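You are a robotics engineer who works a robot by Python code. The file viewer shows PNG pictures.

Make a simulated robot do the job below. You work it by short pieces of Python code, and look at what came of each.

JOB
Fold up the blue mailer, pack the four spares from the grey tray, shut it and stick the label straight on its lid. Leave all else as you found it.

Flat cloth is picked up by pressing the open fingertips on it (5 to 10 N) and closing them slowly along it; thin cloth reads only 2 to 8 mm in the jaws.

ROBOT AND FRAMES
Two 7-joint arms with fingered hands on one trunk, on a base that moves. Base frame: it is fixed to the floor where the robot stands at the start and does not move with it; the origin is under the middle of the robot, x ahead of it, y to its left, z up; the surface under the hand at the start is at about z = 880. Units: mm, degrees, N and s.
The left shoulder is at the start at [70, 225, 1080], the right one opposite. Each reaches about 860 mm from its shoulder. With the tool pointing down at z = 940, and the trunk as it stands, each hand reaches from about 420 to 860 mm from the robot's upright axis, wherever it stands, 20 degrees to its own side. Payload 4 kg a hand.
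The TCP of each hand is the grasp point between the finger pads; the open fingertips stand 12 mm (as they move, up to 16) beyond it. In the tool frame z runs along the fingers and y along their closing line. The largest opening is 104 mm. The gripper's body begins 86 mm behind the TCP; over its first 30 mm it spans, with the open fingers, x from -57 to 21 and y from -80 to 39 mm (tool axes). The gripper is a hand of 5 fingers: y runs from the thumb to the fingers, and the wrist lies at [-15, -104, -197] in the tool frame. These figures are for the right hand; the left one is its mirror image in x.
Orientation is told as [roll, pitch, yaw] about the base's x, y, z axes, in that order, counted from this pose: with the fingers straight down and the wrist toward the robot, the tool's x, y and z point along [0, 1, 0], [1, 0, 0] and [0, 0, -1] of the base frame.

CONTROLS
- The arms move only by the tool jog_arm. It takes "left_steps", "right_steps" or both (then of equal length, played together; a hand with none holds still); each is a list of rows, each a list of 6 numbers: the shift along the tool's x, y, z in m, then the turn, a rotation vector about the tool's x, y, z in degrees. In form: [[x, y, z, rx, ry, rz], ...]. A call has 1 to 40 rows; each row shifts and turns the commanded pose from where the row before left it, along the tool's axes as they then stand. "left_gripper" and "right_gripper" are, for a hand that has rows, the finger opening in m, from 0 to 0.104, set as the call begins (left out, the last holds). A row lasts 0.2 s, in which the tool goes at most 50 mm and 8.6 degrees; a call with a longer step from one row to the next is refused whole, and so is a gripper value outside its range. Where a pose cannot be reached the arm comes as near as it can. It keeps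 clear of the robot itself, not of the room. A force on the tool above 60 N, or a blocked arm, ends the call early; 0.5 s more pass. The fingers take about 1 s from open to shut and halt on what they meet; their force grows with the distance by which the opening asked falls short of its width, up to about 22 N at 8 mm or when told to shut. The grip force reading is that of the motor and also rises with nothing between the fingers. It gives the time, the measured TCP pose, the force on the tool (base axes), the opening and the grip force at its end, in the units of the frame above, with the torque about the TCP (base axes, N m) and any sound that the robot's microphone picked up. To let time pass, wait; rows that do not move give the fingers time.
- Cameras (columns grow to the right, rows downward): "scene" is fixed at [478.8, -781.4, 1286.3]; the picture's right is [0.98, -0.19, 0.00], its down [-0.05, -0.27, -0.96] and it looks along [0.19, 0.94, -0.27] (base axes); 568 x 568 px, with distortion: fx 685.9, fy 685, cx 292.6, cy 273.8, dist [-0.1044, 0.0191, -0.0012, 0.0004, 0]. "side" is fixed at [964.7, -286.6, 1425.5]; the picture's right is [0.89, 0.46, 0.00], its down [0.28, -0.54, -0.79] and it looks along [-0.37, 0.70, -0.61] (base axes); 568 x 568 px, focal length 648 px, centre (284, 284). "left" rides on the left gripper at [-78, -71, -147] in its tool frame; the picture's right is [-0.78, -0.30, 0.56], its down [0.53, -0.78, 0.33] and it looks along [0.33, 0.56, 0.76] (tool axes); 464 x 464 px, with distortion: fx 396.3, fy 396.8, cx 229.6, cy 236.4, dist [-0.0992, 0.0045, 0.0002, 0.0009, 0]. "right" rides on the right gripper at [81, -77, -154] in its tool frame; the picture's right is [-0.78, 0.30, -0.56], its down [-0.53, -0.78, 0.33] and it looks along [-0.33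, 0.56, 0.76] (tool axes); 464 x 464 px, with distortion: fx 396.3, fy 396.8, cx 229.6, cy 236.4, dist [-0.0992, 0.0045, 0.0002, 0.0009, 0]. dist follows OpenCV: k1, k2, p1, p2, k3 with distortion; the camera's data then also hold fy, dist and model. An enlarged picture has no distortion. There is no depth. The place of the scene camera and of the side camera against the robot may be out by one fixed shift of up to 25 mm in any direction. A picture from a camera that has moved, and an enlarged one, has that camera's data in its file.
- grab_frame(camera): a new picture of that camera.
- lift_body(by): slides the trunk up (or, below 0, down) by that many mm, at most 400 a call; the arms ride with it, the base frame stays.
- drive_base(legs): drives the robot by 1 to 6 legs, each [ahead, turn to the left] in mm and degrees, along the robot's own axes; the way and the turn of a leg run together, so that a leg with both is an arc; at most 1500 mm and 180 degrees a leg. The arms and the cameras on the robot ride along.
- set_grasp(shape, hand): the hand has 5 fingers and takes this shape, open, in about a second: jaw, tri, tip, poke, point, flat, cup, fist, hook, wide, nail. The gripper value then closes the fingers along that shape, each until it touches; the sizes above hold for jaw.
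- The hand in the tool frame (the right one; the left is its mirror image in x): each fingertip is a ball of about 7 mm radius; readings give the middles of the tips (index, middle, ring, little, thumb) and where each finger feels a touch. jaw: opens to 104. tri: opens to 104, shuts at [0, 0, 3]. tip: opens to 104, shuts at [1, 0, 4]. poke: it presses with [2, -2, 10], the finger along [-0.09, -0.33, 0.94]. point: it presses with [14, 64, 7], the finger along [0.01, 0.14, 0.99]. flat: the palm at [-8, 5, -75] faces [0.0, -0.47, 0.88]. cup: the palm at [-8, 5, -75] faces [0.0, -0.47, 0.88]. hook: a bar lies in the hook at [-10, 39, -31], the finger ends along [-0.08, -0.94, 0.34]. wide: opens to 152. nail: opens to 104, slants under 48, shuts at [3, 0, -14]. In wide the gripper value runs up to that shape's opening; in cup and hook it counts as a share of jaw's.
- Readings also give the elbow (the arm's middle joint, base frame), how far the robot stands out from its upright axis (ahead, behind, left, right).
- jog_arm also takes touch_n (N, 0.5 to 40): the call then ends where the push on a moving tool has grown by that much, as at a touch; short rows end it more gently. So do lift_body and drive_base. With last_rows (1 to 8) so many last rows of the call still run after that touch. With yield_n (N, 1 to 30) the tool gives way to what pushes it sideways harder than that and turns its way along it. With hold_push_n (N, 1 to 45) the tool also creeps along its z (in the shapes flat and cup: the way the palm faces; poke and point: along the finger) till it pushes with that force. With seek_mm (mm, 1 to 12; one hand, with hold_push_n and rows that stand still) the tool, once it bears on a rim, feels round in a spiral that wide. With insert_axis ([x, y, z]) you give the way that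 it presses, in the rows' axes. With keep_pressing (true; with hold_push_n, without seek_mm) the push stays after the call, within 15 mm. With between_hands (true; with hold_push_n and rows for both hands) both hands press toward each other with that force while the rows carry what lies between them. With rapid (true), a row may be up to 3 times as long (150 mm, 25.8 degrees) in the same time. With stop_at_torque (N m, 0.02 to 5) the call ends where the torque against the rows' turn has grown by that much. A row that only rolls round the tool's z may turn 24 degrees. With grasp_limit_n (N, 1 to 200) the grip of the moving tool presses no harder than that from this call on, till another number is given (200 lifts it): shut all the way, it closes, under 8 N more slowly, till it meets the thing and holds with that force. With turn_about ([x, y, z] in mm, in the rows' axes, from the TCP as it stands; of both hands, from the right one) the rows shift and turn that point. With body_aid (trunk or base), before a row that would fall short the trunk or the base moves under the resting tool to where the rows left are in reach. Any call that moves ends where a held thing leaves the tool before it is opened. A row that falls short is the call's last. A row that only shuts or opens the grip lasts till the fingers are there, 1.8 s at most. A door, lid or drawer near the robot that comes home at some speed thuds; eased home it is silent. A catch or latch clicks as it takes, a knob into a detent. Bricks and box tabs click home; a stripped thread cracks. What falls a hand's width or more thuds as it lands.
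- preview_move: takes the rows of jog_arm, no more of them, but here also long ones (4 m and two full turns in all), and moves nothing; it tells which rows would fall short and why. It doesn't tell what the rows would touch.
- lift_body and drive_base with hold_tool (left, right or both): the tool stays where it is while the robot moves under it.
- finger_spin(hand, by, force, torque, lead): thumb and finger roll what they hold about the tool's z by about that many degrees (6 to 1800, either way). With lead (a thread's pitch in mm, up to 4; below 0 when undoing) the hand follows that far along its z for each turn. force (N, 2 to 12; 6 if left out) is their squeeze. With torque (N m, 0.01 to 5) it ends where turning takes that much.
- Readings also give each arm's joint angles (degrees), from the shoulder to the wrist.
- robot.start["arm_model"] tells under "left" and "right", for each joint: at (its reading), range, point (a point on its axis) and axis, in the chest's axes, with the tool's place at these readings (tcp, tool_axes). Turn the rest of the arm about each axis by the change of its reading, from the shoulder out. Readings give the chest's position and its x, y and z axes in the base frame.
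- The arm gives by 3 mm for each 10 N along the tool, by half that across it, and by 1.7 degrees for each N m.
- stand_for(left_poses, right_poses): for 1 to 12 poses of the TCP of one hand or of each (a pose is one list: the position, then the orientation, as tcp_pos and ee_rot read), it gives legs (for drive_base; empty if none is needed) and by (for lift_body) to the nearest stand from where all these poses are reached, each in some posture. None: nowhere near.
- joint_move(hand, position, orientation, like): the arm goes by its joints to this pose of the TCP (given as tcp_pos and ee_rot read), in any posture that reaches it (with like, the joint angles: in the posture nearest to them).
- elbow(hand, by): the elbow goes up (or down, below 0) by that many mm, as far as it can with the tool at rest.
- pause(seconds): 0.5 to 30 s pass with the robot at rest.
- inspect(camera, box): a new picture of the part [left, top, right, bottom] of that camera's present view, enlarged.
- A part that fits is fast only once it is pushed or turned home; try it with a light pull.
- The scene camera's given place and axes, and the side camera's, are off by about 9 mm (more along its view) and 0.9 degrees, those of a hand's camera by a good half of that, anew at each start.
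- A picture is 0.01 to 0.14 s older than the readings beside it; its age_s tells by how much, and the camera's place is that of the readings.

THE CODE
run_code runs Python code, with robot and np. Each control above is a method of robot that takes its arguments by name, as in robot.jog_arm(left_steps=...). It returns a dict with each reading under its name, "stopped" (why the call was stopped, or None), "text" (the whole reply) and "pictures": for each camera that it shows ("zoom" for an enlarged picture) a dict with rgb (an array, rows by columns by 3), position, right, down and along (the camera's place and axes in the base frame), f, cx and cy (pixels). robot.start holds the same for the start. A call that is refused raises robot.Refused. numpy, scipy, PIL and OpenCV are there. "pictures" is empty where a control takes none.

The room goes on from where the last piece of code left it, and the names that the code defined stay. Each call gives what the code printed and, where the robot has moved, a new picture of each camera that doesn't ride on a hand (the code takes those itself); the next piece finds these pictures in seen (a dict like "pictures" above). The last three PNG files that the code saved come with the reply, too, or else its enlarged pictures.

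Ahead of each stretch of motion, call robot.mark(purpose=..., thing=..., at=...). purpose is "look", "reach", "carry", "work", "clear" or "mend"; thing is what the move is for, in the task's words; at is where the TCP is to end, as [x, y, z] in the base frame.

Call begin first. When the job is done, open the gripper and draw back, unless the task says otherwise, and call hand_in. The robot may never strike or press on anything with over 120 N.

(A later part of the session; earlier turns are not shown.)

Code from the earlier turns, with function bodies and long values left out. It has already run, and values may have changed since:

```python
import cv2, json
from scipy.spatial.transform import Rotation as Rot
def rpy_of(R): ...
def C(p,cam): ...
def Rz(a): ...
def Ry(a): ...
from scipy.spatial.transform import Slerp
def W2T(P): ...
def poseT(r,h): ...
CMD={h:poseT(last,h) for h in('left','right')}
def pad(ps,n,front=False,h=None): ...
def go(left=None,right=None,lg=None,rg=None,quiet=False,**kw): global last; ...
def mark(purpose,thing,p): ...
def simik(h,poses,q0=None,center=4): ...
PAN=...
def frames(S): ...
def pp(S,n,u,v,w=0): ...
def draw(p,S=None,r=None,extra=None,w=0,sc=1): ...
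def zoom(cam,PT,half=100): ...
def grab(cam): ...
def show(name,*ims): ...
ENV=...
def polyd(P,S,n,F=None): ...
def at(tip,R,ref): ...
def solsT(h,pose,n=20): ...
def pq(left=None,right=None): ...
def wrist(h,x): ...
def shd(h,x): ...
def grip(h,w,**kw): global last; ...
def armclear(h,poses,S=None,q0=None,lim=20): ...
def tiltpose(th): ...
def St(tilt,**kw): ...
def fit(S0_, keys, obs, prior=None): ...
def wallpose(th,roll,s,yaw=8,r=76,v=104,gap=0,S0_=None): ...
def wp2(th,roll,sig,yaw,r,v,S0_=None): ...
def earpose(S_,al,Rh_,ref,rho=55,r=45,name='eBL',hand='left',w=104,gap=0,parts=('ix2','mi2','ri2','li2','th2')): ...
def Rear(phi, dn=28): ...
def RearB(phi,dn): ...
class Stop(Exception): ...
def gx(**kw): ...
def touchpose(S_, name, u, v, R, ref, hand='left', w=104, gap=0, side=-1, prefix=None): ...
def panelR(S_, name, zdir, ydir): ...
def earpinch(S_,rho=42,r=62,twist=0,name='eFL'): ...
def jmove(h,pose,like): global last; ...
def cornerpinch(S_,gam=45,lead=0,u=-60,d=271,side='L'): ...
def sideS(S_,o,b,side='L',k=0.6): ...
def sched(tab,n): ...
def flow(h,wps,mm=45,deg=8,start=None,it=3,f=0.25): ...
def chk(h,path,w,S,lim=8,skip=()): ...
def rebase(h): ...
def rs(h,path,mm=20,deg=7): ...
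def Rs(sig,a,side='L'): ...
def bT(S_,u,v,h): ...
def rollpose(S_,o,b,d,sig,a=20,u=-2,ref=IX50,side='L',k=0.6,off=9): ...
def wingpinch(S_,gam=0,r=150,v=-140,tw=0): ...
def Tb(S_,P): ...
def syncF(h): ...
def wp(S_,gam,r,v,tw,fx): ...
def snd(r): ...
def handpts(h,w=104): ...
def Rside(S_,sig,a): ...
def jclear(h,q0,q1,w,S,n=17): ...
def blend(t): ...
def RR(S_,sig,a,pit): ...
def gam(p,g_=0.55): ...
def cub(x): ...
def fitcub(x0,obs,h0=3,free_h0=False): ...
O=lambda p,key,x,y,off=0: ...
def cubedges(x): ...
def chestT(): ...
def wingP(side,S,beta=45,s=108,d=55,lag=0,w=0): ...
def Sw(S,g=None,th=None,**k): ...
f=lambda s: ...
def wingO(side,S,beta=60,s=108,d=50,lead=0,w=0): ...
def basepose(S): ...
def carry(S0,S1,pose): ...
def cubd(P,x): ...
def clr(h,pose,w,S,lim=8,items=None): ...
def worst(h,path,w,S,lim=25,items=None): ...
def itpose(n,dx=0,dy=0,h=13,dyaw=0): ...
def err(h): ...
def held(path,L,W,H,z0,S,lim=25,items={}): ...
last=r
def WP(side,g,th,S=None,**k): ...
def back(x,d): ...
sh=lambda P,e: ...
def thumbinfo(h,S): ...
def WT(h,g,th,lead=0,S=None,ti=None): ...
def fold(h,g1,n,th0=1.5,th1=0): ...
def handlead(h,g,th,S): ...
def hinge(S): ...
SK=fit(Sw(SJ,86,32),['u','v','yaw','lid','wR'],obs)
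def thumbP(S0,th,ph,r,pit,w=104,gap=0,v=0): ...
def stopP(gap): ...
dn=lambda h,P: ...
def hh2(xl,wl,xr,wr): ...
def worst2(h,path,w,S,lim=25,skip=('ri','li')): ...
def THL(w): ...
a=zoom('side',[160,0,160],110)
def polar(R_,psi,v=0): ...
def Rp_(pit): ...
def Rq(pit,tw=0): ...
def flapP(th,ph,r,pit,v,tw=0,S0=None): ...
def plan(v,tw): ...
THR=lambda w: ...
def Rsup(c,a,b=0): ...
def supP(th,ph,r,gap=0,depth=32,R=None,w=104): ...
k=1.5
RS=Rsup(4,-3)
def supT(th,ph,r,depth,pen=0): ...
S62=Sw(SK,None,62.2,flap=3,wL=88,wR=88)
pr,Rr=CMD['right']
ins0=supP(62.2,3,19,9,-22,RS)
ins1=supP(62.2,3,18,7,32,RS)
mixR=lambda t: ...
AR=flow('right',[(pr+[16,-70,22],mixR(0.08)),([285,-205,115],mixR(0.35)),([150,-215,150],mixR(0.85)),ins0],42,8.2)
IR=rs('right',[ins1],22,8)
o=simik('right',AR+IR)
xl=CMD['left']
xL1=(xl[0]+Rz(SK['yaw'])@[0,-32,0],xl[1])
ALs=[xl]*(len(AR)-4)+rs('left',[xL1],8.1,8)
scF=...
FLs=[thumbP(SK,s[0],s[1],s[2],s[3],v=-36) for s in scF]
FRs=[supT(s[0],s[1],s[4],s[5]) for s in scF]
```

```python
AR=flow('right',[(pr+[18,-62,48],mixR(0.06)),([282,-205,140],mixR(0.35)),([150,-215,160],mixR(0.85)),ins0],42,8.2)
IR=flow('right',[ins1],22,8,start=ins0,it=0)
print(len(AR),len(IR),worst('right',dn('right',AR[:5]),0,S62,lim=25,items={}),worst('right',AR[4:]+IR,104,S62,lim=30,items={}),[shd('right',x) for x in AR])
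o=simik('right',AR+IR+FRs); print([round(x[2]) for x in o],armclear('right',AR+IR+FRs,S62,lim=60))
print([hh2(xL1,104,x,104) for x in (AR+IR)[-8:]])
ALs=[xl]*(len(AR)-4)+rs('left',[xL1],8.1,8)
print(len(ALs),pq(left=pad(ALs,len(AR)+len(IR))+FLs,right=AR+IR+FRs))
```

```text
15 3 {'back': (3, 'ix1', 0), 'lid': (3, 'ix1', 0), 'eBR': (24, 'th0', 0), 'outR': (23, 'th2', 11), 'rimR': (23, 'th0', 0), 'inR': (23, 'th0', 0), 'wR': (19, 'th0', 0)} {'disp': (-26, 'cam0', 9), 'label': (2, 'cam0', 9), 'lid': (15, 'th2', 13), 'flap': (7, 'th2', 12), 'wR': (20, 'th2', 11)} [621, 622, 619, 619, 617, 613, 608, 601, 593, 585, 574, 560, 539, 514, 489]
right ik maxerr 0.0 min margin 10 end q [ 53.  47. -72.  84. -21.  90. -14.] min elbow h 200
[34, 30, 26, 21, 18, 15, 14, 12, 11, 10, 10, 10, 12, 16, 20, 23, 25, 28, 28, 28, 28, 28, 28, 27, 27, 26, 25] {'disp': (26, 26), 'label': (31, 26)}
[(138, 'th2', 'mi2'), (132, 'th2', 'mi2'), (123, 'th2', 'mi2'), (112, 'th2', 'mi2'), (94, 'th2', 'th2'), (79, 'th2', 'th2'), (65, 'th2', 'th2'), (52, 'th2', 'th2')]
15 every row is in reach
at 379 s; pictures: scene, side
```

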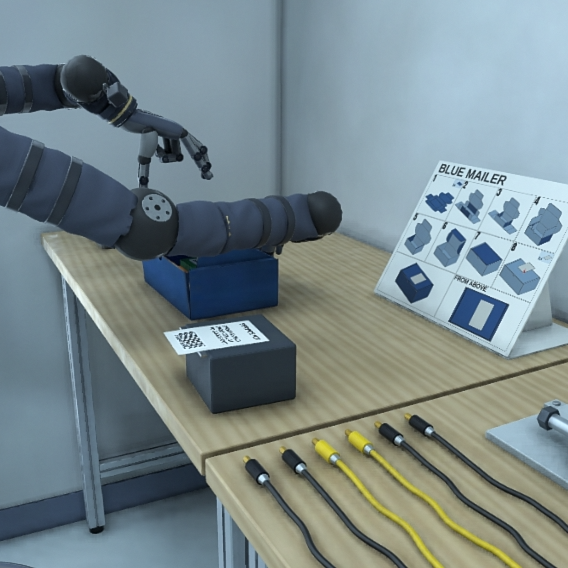

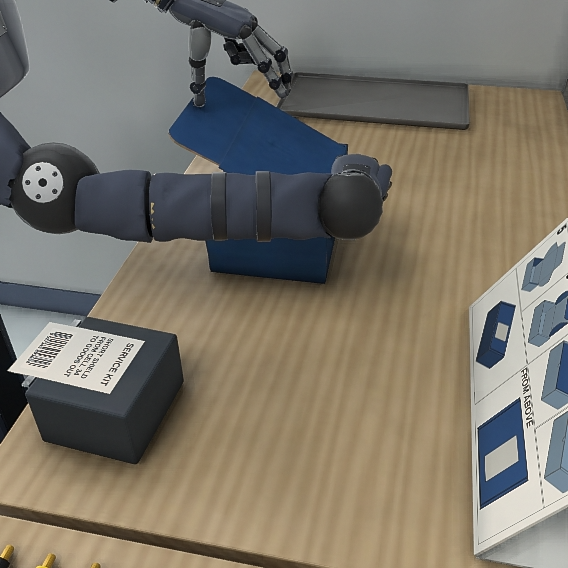

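```python
RS=Rsup(2,3,35)
if RS[2,1]>0: RS=Rsup(2,3,-35)
print(RS.round(2))
ins0=supP(62.2,3,19,9,-20,RS); ins1=supP(62.2,3,18,7,32,RS)
AR=flow('right',[(pr+[18,-62,48],mixR(0.06)),([275,-190,145],mixR(0.35)),([160,-180,150],mixR(0.82)),ins0],42,8.3)
IR=flow('right',[ins1],22,8,start=ins0,it=0)
FRs=[supT(s[0],s[1],s[4],s[5]) for s in scF]
print(len(AR),len(IR),worst('right',dn('right',AR[:5]),0,S62,lim=25,items={}),worst('right',AR[4:]+IR,104,S62,lim=40,items={}),[shd('right',x) for x in AR])
o=simik('right',AR+IR+FRs); print([round(x[2]) for x in o],armclear('right',AR+IR+FRs,S62,lim=60))
for s,x,y in list(zip(scF,FLs,FRs))[::2]:
    S=Sw(SK,None,s[0],flap=s[1],wL=88,wR=88); print(s.round(),clr('right',y,104,S,lim=30,items={}),hh2(x,104,y,104))
ALs=[xl]*(len(AR)-4)+rs('left',[xL1],8.1,8)
print(len(ALs),pq(left=pad(ALs,len(AR)+len(IR))+FLs,right=AR+IR+FRs))
```

```text
[[ 0.6 -0.8  0. ]
 [-0.  -0.   1. ]
 [-0.8 -0.6 -0.1]]
17 3 {'back': (3, 'ix1', 0), 'lid': (3, 'ix1', 0), 'eBR': (24, 'th0', 0), 'outR': (24, 'th2', 11), 'rimR': (23, 'th0', 0), 'inR': (23, 'th0', 0), 'wR': (20, 'th0', 0)} {'lid': (15, 'th2', 14), 'wR': (20, 'th2', 13), 'flap': (7, 'th2', 14), 'disp': (22, 'cam0', 12)} [621, 621, 617, 613, 609, 603, 597, 590, 581, 572, 563, 552, 540, 526, 508, 486, 463]
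right ik maxerr 0.0 min margin 17 end q [ 58.  51. -74.  92. -42.  80. -33.] min elbow h 214
[33, 29, 26, 23, 20, 19, 18, 17, 17, 17, 17, 18, 19, 20, 22, 26, 30, 32, 34, 36, 36, 36, 36, 37, 36, 36, 36, 36, 35] {}
[62.  3. 66. 11. 18. 32.] {'lid': (11, 'th2'), 'flap': (0, 'th2'), 'wR': (21, 'th1')} (50, 'th2', 'th2')
[62. 14. 65.  5. 19. 32.] {'lid': (12, 'th2'), 'flap': (0, 'th1'), 'wR': (21, 'th1')} (48, 'th2', 'th2')
[60. 35. 62.  0. 22. 29.] {'lid': (15, 'th2'), 'flap': (0, 'th1'), 'wR': (19, 'th1')} (46, 'th2', 'th2')
[58. 56. 59. -1. 27. 24.] {'lid': (21, 'th2'), 'flap': (0, 'th1'), 'wR': (14, 'th1')} (45, 'th2', 'th2')
[58. 76. 56.  2. 33. 18.] {'lid': (26, 'th2'), 'flap': (0, 'th1'), 'wR': (8, 'th1')} (45, 'th2', 'th2')
17 every row is in reach
at 379 s; pictures: scene, side
```

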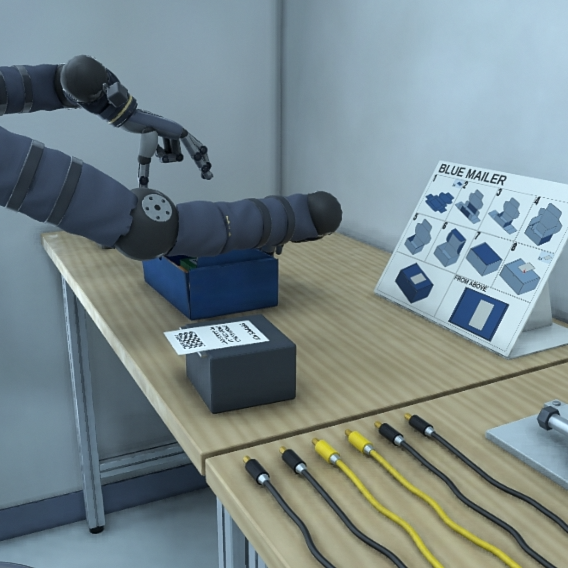

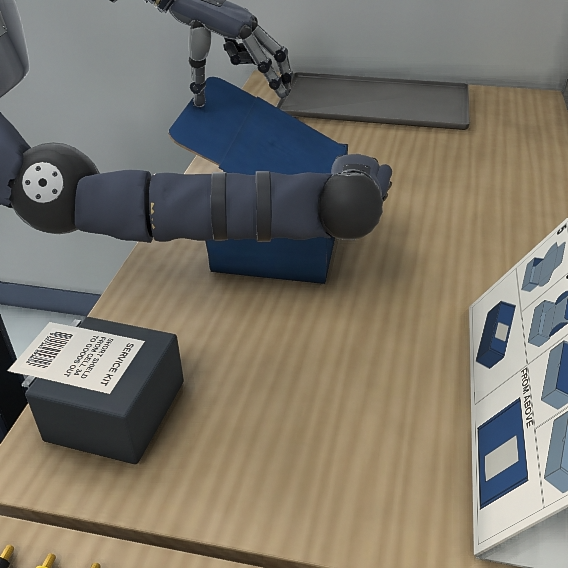

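```python
mark('reach',"the front flap of the mailer's lid: support it under its crease",ins1[0])
r=gx(right=AR[:5],quiet=True)
r=gx(left=ALs[5:],right=AR[5:],rg=104); print(snd(r),r['right_fingertips'],W2T(r['right_elbow']).round())
c=grab('left'); d=grab('right'); a=zoom('side',[160,0,160],110); b=zoom('scene',[150,-50,150],80)
show('a.png',draw(gam(c),S62,last,sc=1.7),draw(gam(d),S62,last,sc=1.7)); show('b.png',draw(gam(a),S62,last,sc=1.4),draw(gam(b),S62,last,sc=1.4))
```

```text
left p [146.3 -37.8 207.1] rpy [  0.  -10.8   1.7] cmd-err [-0.7  0.6  0.8] 0.3 F [ 0.4 -1.1  0.8] w 101.6 g 0.0 q [  92.   14.  -86.  115.   46. -102.   97.]
right p [  75.8 -135.3  115. ] rpy [ -86.2   35.2 -177.9] cmd-err [ 0.7  1.  -1.2] 0.3 F [-0.5 -0.5  0.3] w 97.3 g 0.1 q [ 32.  44. -32.  94. -59. 100. -21.]
  | left_touch: [-, -, -, -, [-2.4, -67.9, 6.8]]
  | left joints allow a turn about the tool's z of: [250.0, -80.0]
  | right joints allow a turn about the tool's z of: [240.0, -150.0]
[] [[6.5, 58.2, 2.9], [-11.2, 59.1, 4.3], [-27.1, 60.2, -0.2], [-42.8, 54.5, -17.3], [0.2, -59.8, 0.7]] [-131. -452.  153.]
at 385 s; pictures: scene, side, a.png, b.png
```

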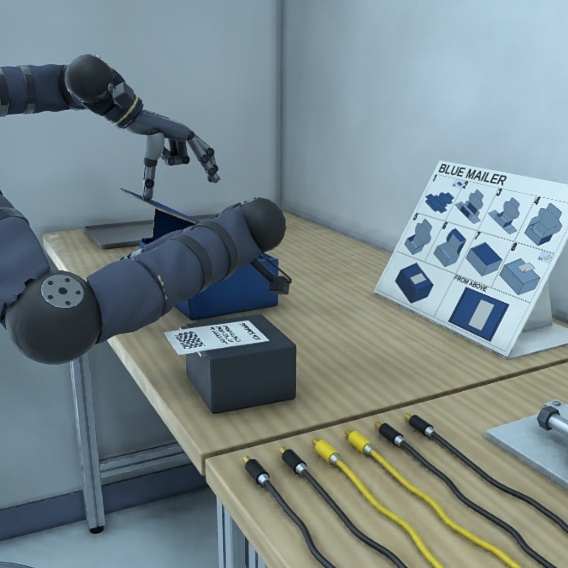

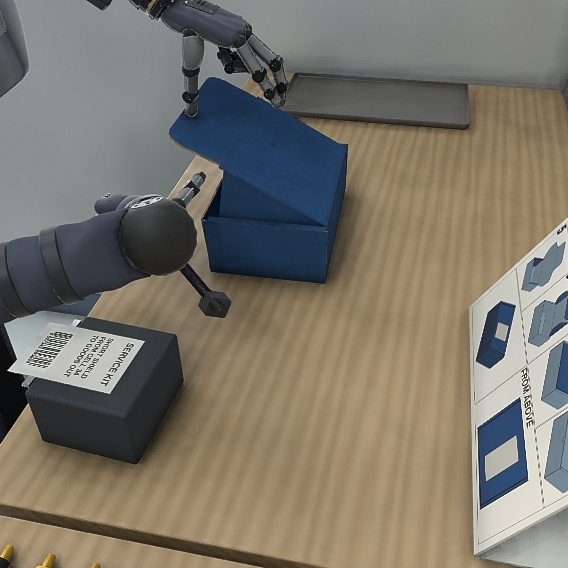

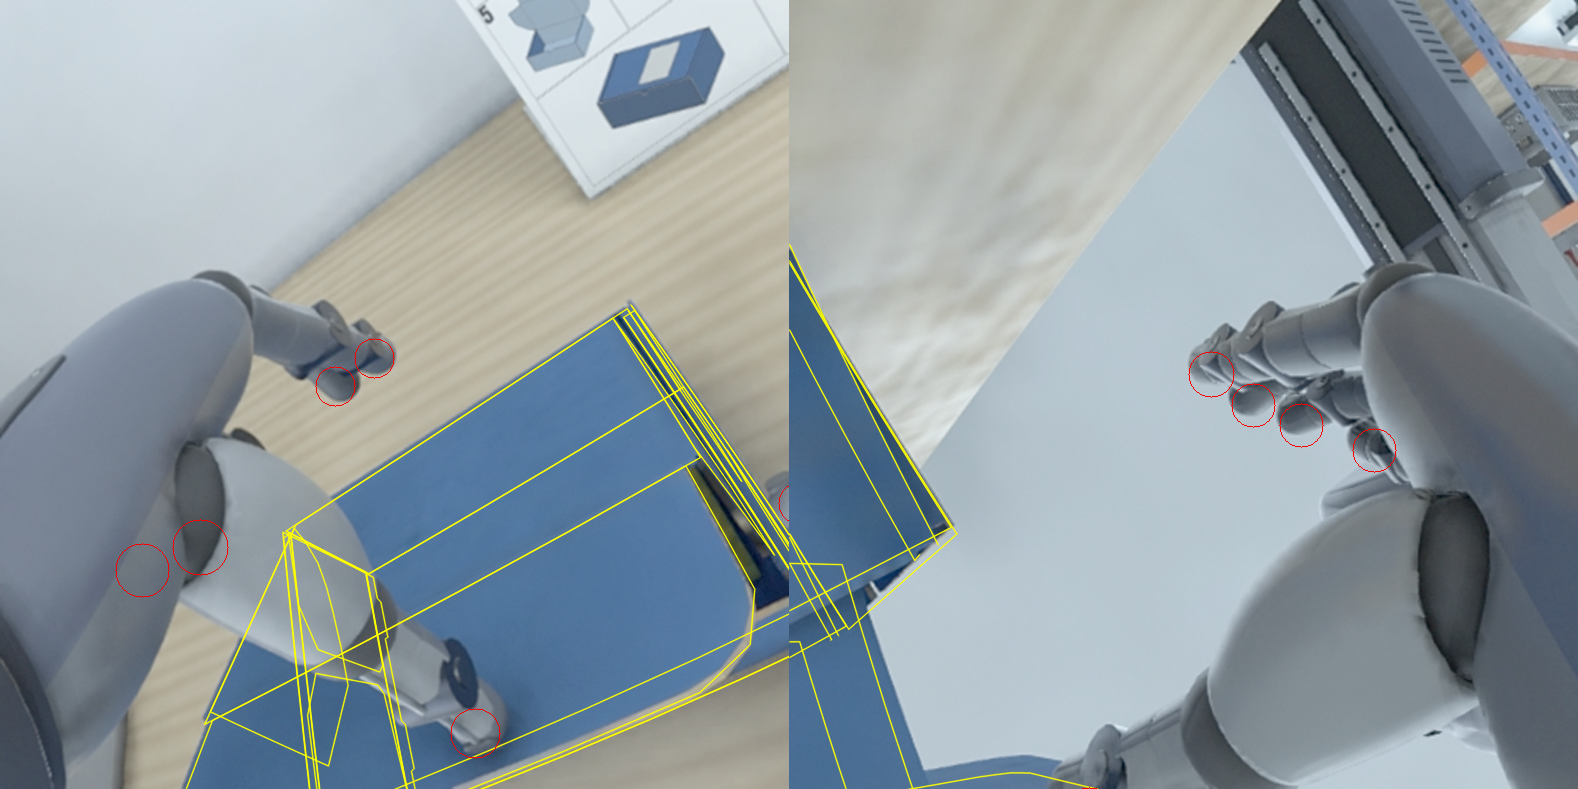

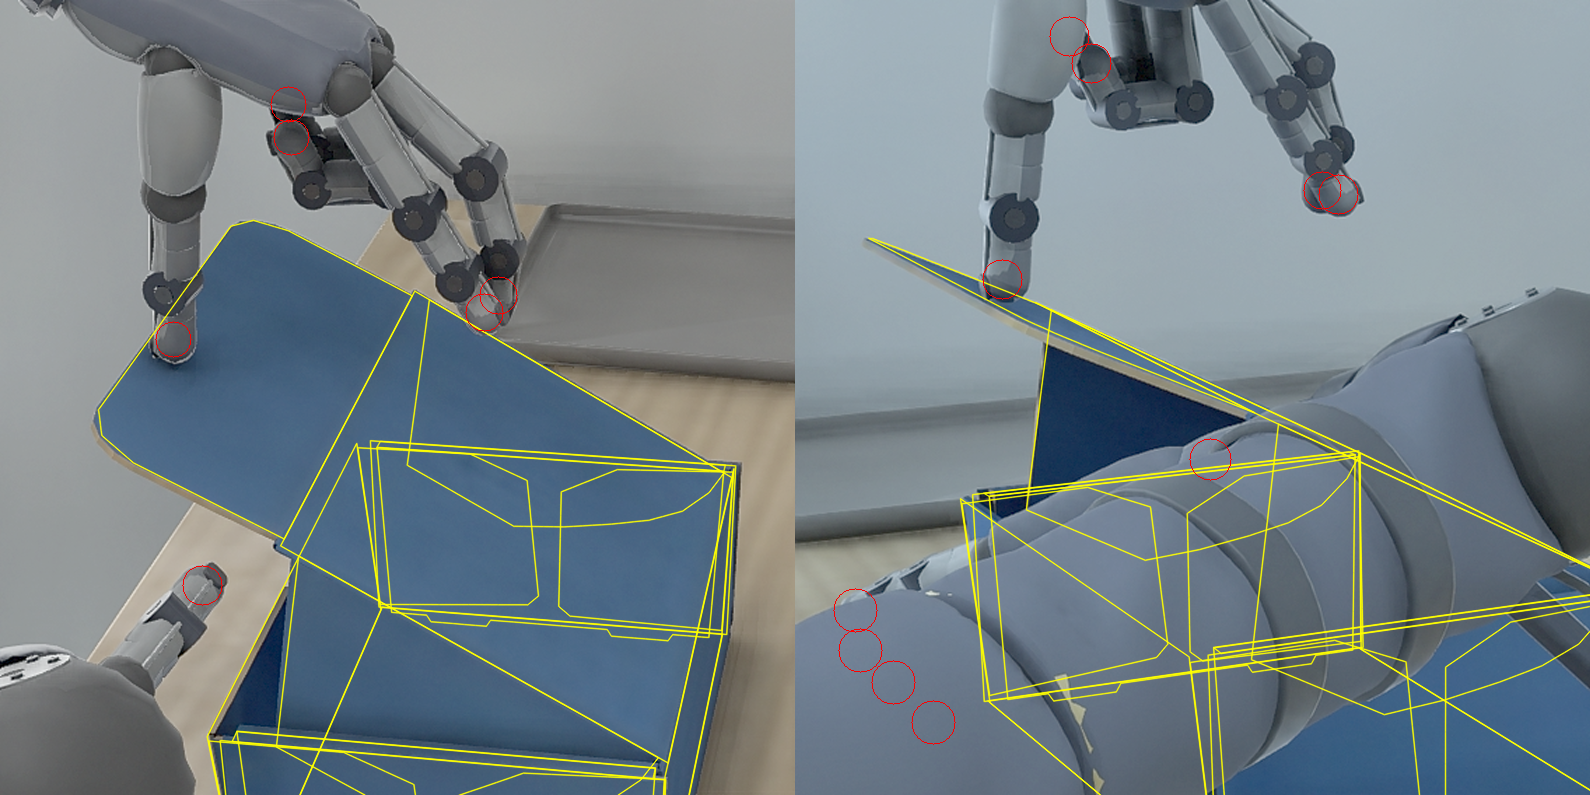

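```python
import inspect as _i
r0=robot.pause(seconds=0.5) if False else last
print(poseT(last,'left')[0],poseT(last,'right')[0])
print(IR); 
for a,b in zip(FLs,FRs): print(a[0].round(1),rpy_of(a[1]).round(1),b[0].round(1),rpy_of(b[1]).round(1))
z1=zoom('side',[130,-20,150],110); z2=zoom('scene',[130,-20,130],100)
pl=C(robot.grab_frame(camera='left')['pictures']['left'],'left'); pr=C(robot.grab_frame(camera='right')['pictures']['right'],'right')
show('a.png',draw(z1,S62,last),draw(z2,S62,last))
show('b.png',draw(pl,S62,last,sc=1.5),draw(pr,S62,last,sc=1.5))
```

```text
[146.3 -37.8 207.1] [  75.8 -135.3  115. ]
[(array([  75.1, -118.9,  116.6]), array([[ 0.6, -0.8,  0. ],
       [-0. , -0. ,  1. ],
       [-0.8, -0.6, -0.1]])), (array([  75.1, -101.6,  117.1]), array([[ 0.6, -0.8,  0. ],
       [-0. , -0. ,  1. ],
       [-0.8, -0.6, -0.1]])), (array([ 75.1, -84.2, 117.5]), array([[ 0.6, -0.8,  0. ],
       [-0. , -0. ,  1. ],
       [-0.8, -0.6, -0.1]]))]
[147.9 -41.2 208.8] [  0.  -11.    1.9] [ 78.3 -84.1 124. ] [ -86.3   34.9 -178. ]
[146.5 -41.3 201.6] [ 0.  -7.9  1.9] [ 78.3 -84.1 123. ] [ -86.3   34.9 -178. ]
[144.9 -41.3 192.8] [ 0.  -5.   1.9] [ 78.3 -84.1 121.6] [ -86.3   34.9 -178. ]
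[144.2 -41.3 181.3] [ 0.  -2.   1.9] [ 78.7 -85.1 119.7] [ -86.3   34.9 -178. ]
[145.4 -41.3 169.7] [0.  0.  1.9] [ 79.8 -87.1 117.2] [ -86.3   34.9 -178. ]
[148.2 -41.2 160.7] [0.  0.7 1.9] [ 81.3 -89.3 114.3] [ -86.3   34.9 -178. ]
[152.5 -41.1 152.2] [-0.   1.   1.9] [ 83.2 -92.  110.6] [ -86.3   34.9 -178. ]
[157.7 -40.9 145.2] [-0.   0.1  1.9] [ 85.5 -94.8 106.5] [ -86.3   34.9 -178. ]
[163.8 -40.7 140.2] [ 0.  -2.   1.9] [ 88.  -97.8 102.3] [ -86.3   34.9 -178. ]
at 387 s; pictures: a.png, b.png
```

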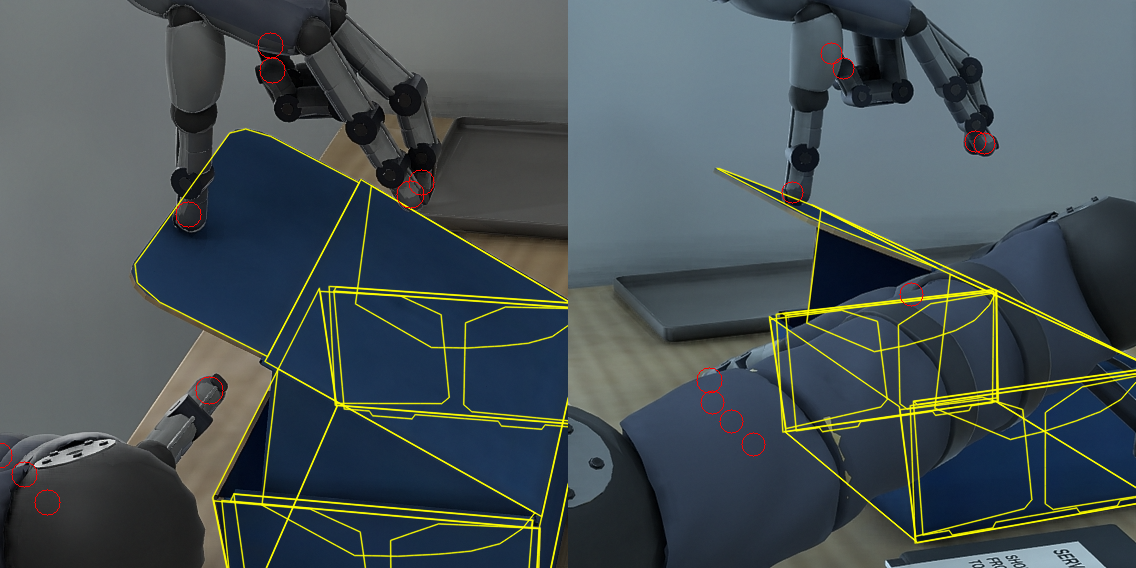

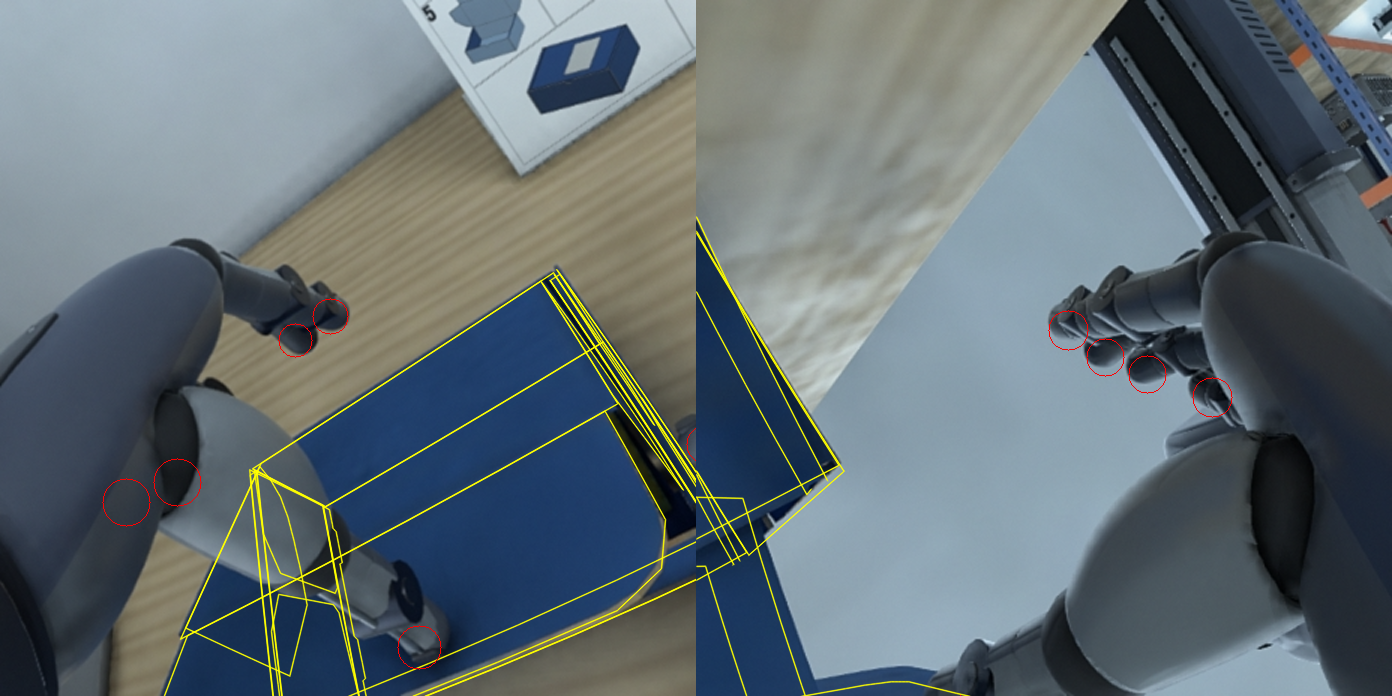

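```python
print(armclear('right',IR+FRs,None,lim=40))
print(worst('right',IR,104,S62,lim=15))
print(worst('right',FRs,104,None,lim=40) if False else '')
print(ENV)
mark('reach','front flap of the mailer',IR[-1][0])
r=go(right=IR)
z1=zoom('side',[130,-20,150],110)
show('a.png',draw(z1,S62,last),z1['rgb'])
```

```text
{}
{'flap': (7, 'th2', 1), 'lid': (15, 'th2', 2)}

{'table': ([0, -1500, -40], [700, 622, 0]), 'tray': ([101, 394, 0], [473, 594, 3]), 'disp': ([20, -452, 0], [155, -320, 78]), 'label': ([-5, -432, 74], [130, -335, 78]), 'wall': ([-2000, 640, -900], [900, 700, 2000]), 'card': ([470, -430, 0], [650, -140, 260]), 'rimF': ([100, 394, 0], [106, 594, 14]), 'rimB': ([468, 394, 0], [474, 594, 14]), 'rimRt': ([101, 392, 0], [473, 399, 14]), 'rimLf': ([101, 589, 0], [473, 595, 14])}
right p [ 75.7 -83.7 114.2] rpy [ -86.2   34.9 -177.7] cmd-err [ 0.6  0.5 -3.3] 0.2 F [-1.2  0.3  0.1] w 97.3 g 0.2 q [ 34.  39. -35.  96. -62.  95. -16.]
  | left_touch: [-, -, -, -, [-4.1, -67.7, 5.9]]
  | right joints allow a turn about the tool's z of: [360.0, -130.0]
at 389 s; pictures: scene, side, a.png
```

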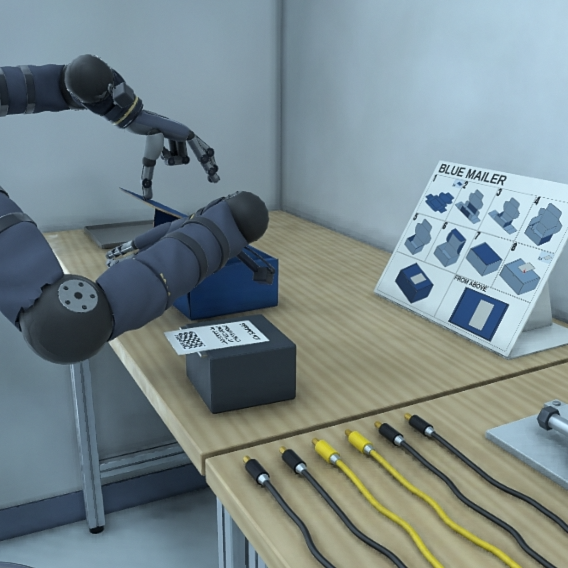

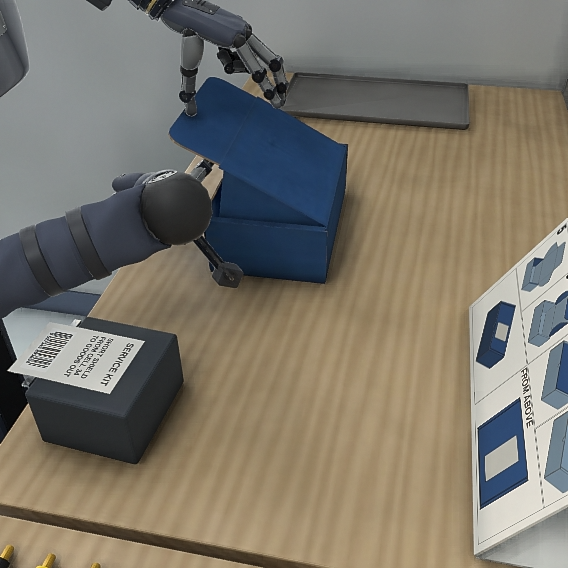

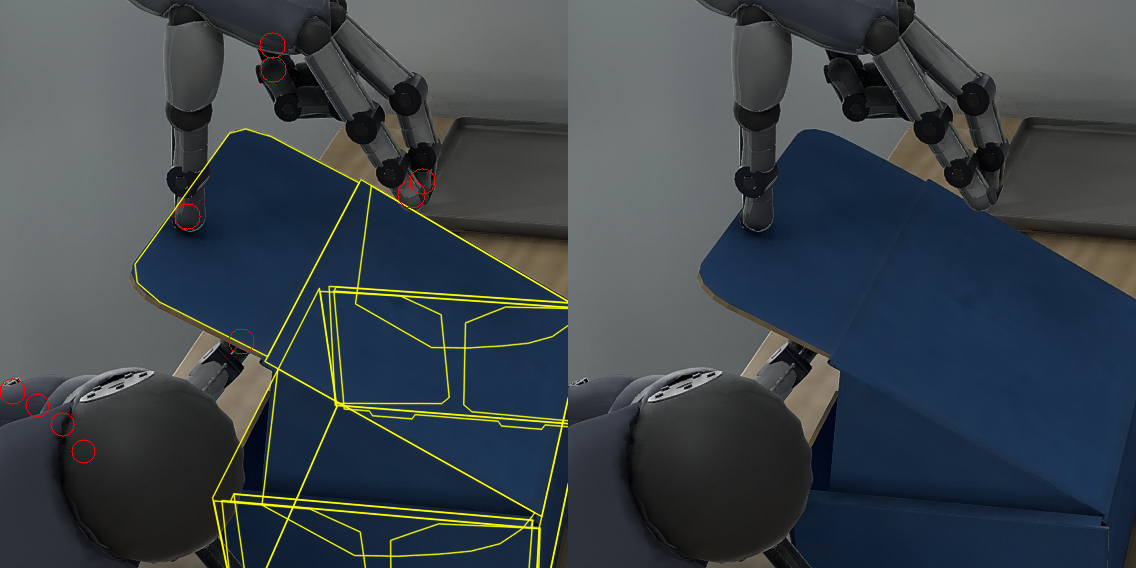

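```python
eL=err('left'); eR=err('right'); print(eL,eR)
P_,r_,N_=handpts('right',104); m=np.array([n[:2]=='th' for n in N_])
Pl,rl,Nl=handpts('left',104); ml=np.array([n[:2]=='th' for n in Nl])
for s,a,b in zip(scF,FLs,FRs):
    S=Sw(SK,88,s[0],flap=s[1]); F=frames(S)
    dR=(polyd(P_[m]@b[1].T+b[0],S,'flap',F)-r_[m]).min(); dRe=(polyd(P_[m]@b[1].T+b[0]+eR,S,'flap',F)-r_[m]).min()
    dL=(polyd(Pl[ml]@a[1].T+a[0],S,'flap',F)-rl[ml]).min(); dLe=(polyd(Pl[ml]@a[1].T+a[0]+eL,S,'flap',F)-rl[ml]).min()
    print(s[:3],round(dR,1),round(dRe,1),round(dL,1),round(dLe,1))
x=poseT(last,'left'); F=frames(S62); print((polyd(Pl[ml]@x[1].T+x[0],S62,'flap',F)-rl[ml]).min(), CMD['left'][0])
```

```text
[-0.3  1.   1. ] [ 0.6  0.5 -3.3]
[62.  3. 66.] -0.0 2.7 0.1 0.9
[61.8  7.4 65.7] -0.0 2.9 0.2 1.0
[61.5 14.  65. ] -0.0 3.1 0.2 1.2
[60.8 23.7 63.7] 0.0 3.2 0.3 1.3
[60. 35. 62.] -0.0 3.4 0.3 1.3
[59.2 45.6 60.5] 0.0 3.4 0.3 1.3
[58.5 56.  59. ] -0.0 3.3 0.2 1.2
[58.2 66.1 57.5] -0.0 2.9 0.2 1.1
[58. 76. 56.] 0.0 2.4 0.1 1.0
-0.695018790557949 [147.  -38.5 206.3]
at 389 s; pictures: none, as the robot has not moved
```

```python
FL2=[(a[0]-eL,a[1]) for a in FLs]; FR2=[(b[0]-eR+np.array([0,0,1.0]),b[1]) for b in FRs]
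mark('work','front flap of the mailer',FL2[-1][0])
r=go(left=FL2,right=FR2)
z1=zoom('side',[130,-20,150],110); z2=zoom('scene',[130,-20,130],100)
pl=C(robot.grab_frame(camera='left')['pictures']['left'],'left'); pr=C(robot.grab_frame(camera='right')['pictures']['right'],'right')
S58=Sw(SK,88,58,flap=76)
show('a.png',draw(z1,S58,last),z1['rgb'])
show('b.png',draw(pl,S58,last,sc=1.5),draw(pr,S58,last,sc=1.5))
```

```text
left p [163.1 -42.4 142.4] rpy [-0.2 -0.9  1.9] cmd-err [-0.9 -0.7  3.2] 1.1 F [-3.1 -0.9  8.6] w 94.8 g 0.0 q [ 85.  14. -88. 107.  47. -95.  92.]
right p [ 89.2 -97.6 103.5] rpy [ -86.3   34.3 -177.9] cmd-err [ 1.8  0.7 -3.1] 0.6 F [ 2.1  0.7 -8. ] w 104.0 g 0.0 q [ 34.  39. -36.  91. -62.  98. -20.]
  | left_touch: [-, [4.2, 62.3, 12.1], -, -, [-3.1, -64.0, 6.7]]
  | right_touch: [-, -, -, -, [-1.1, -61.6, 7.3]]
  | left joints allow a turn about the tool's z of: [230.0, -100.0]
  | right joints allow a turn about the tool's z of: [260.0, -130.0]
at 392 s; pictures: scene, side, a.png, b.png
```

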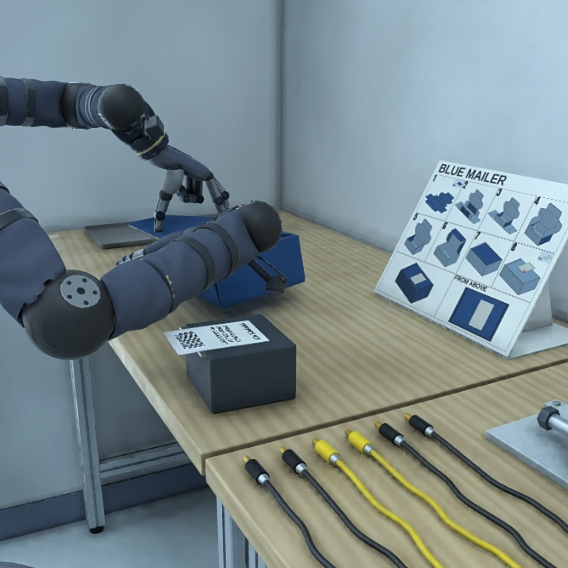

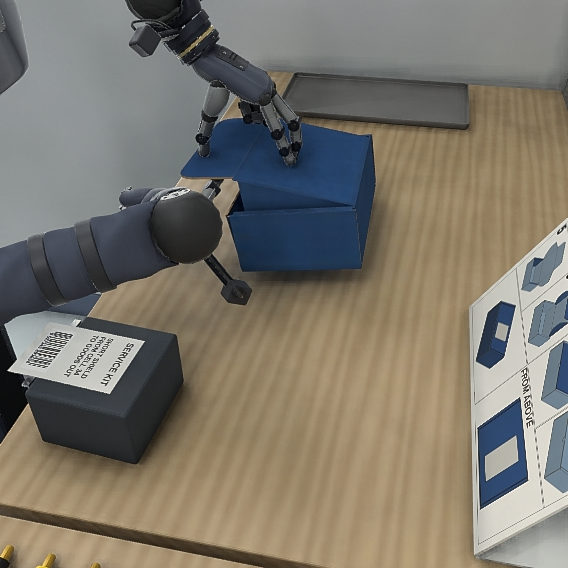

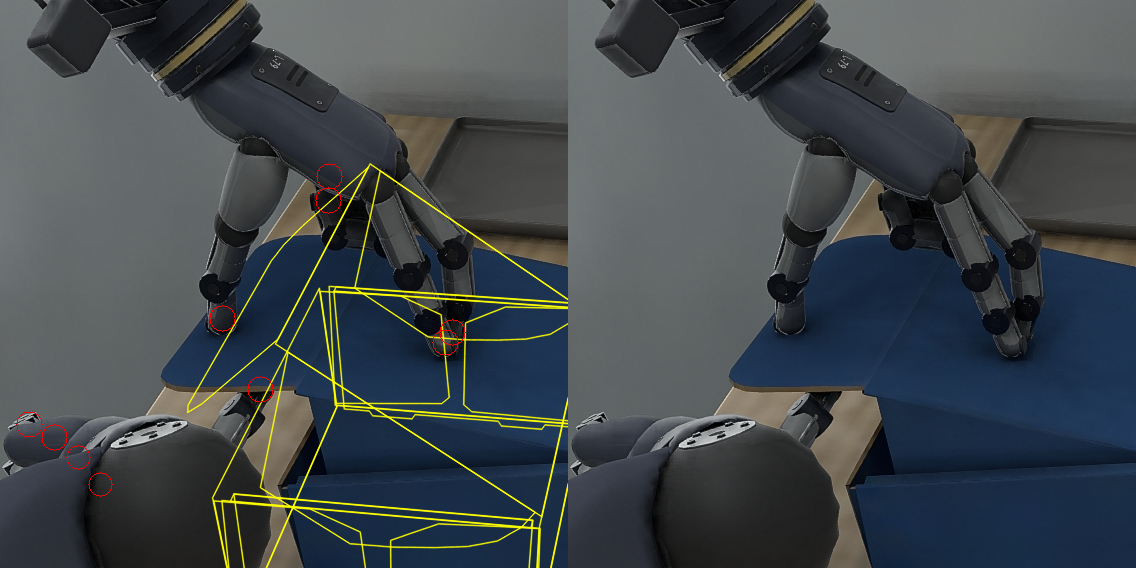

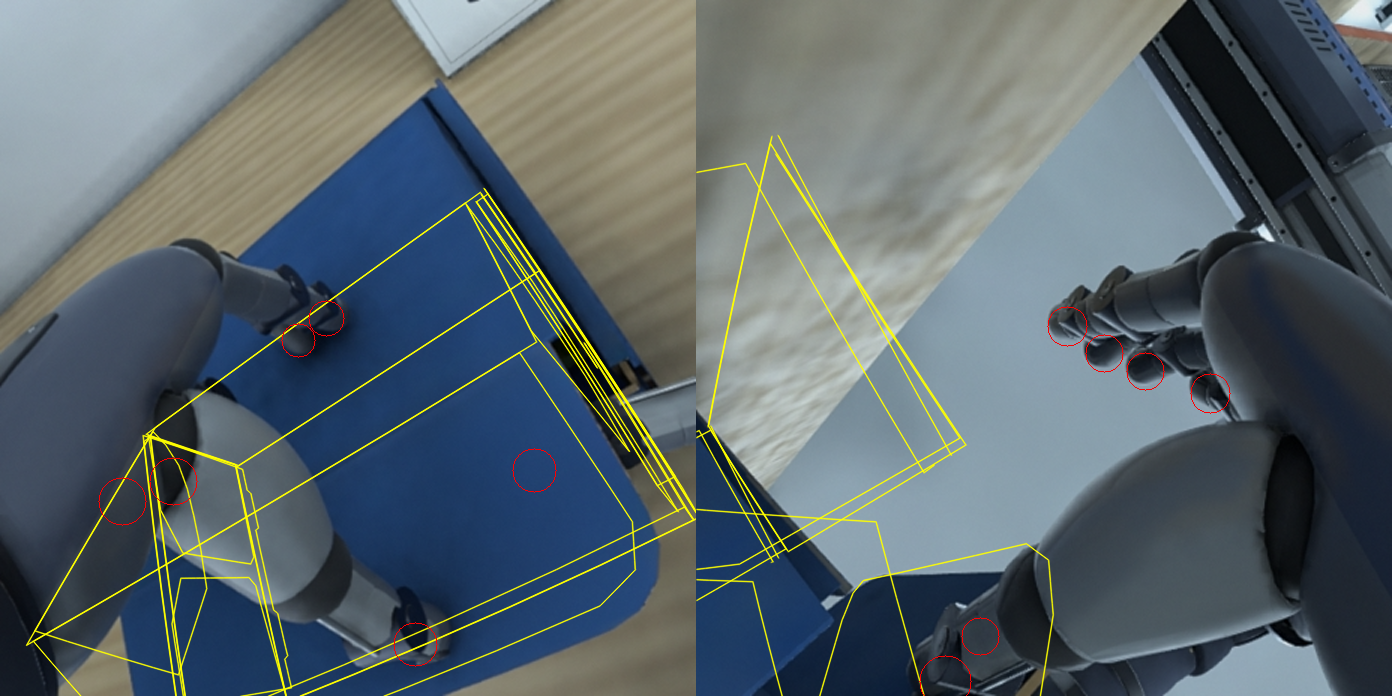

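```python
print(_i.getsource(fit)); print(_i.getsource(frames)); print(PAN)
z3=zoom('side',[200,-60,80],120); z4=zoom('scene',[200,-60,60],80)
show('a.png',cv2.resize(gam(z3['rgb']) if callable(gam) else z3['rgb'],None,fx=2,fy=2,interpolation=cv2.INTER_CUBIC))
show('b.png',cv2.resize(gam(z4['rgb']),None,fx=2,fy=2,interpolation=cv2.INTER_CUBIC))
```

```text
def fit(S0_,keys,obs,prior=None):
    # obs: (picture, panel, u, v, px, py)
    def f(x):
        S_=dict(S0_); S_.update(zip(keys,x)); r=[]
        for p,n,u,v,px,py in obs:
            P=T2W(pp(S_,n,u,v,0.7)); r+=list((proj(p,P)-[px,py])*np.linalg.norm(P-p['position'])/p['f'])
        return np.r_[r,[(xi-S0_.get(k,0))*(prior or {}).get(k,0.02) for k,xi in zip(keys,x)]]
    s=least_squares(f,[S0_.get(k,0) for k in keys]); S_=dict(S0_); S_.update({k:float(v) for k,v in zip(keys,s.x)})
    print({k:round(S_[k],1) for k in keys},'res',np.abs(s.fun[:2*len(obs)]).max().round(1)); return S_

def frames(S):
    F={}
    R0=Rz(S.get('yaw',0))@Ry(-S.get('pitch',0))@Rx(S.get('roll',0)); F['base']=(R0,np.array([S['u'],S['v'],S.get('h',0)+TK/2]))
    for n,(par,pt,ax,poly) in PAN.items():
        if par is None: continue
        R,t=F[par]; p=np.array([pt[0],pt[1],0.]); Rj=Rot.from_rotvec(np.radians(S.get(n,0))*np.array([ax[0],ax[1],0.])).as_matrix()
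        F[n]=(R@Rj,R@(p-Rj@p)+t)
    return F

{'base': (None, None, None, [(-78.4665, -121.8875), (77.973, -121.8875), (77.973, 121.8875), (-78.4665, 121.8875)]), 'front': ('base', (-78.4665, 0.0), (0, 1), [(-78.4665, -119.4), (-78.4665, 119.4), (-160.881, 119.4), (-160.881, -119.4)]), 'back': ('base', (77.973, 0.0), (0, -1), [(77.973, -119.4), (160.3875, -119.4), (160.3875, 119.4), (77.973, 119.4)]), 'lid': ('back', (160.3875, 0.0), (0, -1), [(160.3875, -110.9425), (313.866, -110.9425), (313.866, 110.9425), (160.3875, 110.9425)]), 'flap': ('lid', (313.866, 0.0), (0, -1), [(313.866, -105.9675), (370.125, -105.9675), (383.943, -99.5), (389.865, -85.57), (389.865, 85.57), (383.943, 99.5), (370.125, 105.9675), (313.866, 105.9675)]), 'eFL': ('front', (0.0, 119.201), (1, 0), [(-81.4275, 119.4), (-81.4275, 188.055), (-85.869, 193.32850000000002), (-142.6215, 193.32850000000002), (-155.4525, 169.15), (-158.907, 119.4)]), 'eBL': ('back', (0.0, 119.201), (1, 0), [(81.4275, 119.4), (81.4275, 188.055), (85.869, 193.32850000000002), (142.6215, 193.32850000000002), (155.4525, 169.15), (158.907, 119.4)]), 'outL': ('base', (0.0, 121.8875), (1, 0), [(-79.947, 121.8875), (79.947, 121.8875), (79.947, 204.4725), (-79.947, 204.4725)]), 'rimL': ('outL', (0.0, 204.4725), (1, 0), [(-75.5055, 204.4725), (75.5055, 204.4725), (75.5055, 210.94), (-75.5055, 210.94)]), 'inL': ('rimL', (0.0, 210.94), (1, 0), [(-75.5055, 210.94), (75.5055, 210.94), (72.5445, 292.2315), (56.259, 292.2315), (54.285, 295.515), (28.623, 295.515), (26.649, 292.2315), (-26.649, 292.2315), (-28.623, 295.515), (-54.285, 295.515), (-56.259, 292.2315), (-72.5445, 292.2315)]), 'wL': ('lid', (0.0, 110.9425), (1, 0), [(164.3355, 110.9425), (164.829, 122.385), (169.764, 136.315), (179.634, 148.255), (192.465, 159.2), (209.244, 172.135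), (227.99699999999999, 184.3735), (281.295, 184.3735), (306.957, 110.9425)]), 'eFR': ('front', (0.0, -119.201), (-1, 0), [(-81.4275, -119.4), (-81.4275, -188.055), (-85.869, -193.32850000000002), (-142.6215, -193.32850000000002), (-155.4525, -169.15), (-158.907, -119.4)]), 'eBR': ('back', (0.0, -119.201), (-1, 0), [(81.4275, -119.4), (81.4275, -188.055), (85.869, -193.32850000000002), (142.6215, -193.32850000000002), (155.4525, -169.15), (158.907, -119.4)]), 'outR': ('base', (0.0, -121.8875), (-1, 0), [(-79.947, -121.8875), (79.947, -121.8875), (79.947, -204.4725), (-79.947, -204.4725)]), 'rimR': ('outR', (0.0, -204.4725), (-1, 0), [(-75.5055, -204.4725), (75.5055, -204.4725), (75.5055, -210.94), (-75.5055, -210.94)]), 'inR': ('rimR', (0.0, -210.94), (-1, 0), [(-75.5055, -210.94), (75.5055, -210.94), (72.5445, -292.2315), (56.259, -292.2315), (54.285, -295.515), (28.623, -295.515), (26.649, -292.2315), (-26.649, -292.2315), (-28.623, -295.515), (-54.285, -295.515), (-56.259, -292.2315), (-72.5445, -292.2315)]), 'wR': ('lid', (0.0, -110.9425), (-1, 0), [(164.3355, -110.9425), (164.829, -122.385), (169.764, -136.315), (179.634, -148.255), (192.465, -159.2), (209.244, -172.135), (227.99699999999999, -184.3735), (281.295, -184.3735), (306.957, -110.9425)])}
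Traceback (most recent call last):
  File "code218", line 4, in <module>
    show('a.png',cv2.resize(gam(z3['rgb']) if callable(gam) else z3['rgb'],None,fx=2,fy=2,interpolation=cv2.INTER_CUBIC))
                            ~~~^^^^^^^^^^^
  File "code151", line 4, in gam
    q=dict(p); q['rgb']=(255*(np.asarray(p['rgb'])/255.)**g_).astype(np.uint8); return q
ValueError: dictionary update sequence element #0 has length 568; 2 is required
at 395 s; pictures: 865_zoom.png, 866_zoom.png
```

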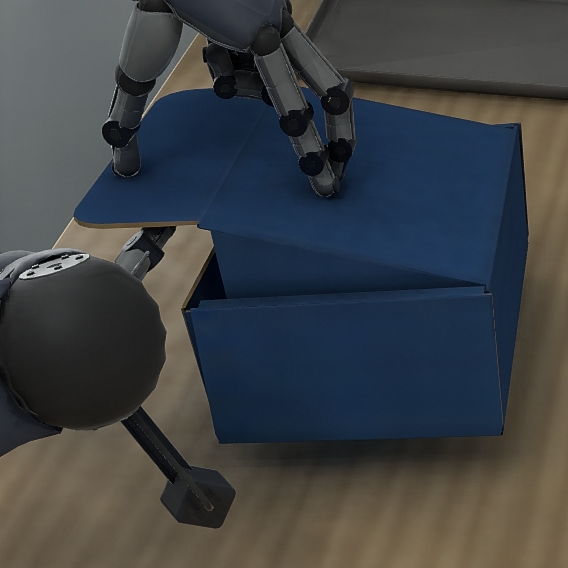

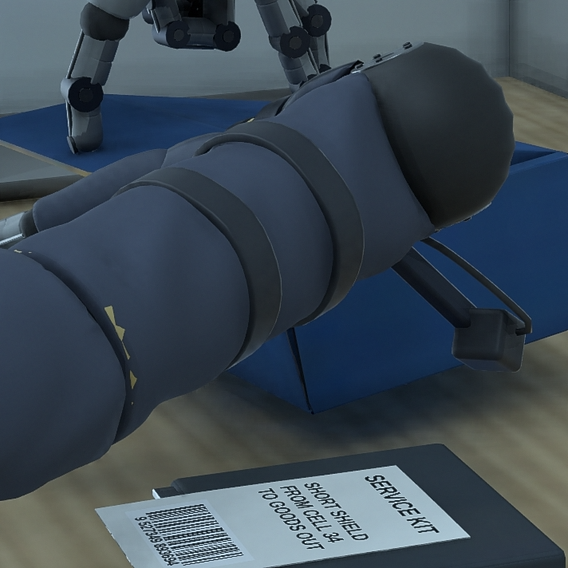

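```python
obs=[(z3,'outR',-79.9,-121.9,220,443),(z3,'outR',79.9,-121.9,502,435),(z3,'outR',79.9,-204.5,493,294),(z3,'outR',-79.9,-204.5,186,311),
     (z3,'lid',313.87,-110.9,199,227),(z3,'lid',160.39,-110.9,486,286),(z3,'back',160.39,119.4,519,125),(z3,'flap',384,-99.5,80,221),(z4,'outR',-79.9,-121.9,312,413),(z3,'lid',313.87,110.9,281,90)]
S1=fit(Sw(SK,88,70,flap=10,pitch=10,h=15),['u','v','yaw','pitch','roll','h','lid','flap'],obs[:9])
F=frames(S1)
for u_,v_ in[(-78.5,-122),(-78.5,122),(78,-122),(78,122)]: print(pp(S1,'base',u_,v_,0).round(1))
show('a.png',draw(gam(z3),S1,last),draw(gam(z4),S1,last))
pl=C(robot.grab_frame(camera='left')['pictures']['left'],'left'); pr=C(robot.grab_frame(camera='right')['pictures']['right'],'right')
show('b.png',draw(pl,S1,last,sc=1.5),draw(pr,S1,last,sc=1.5))
```

```text
{'u': 253.2, 'v': -16.4, 'yaw': 2.4, 'pitch': 9.0, 'roll': -4.9, 'h': 23.6, 'lid': 74.4, 'flap': 14.1} res 2.3
[ 179.1 -141.2   23. ]
[172.3 101.9   2.5]
[ 333.5 -134.8   47.5]
[326.7 108.3  27. ]
at 397 s; pictures: a.png, b.png
```

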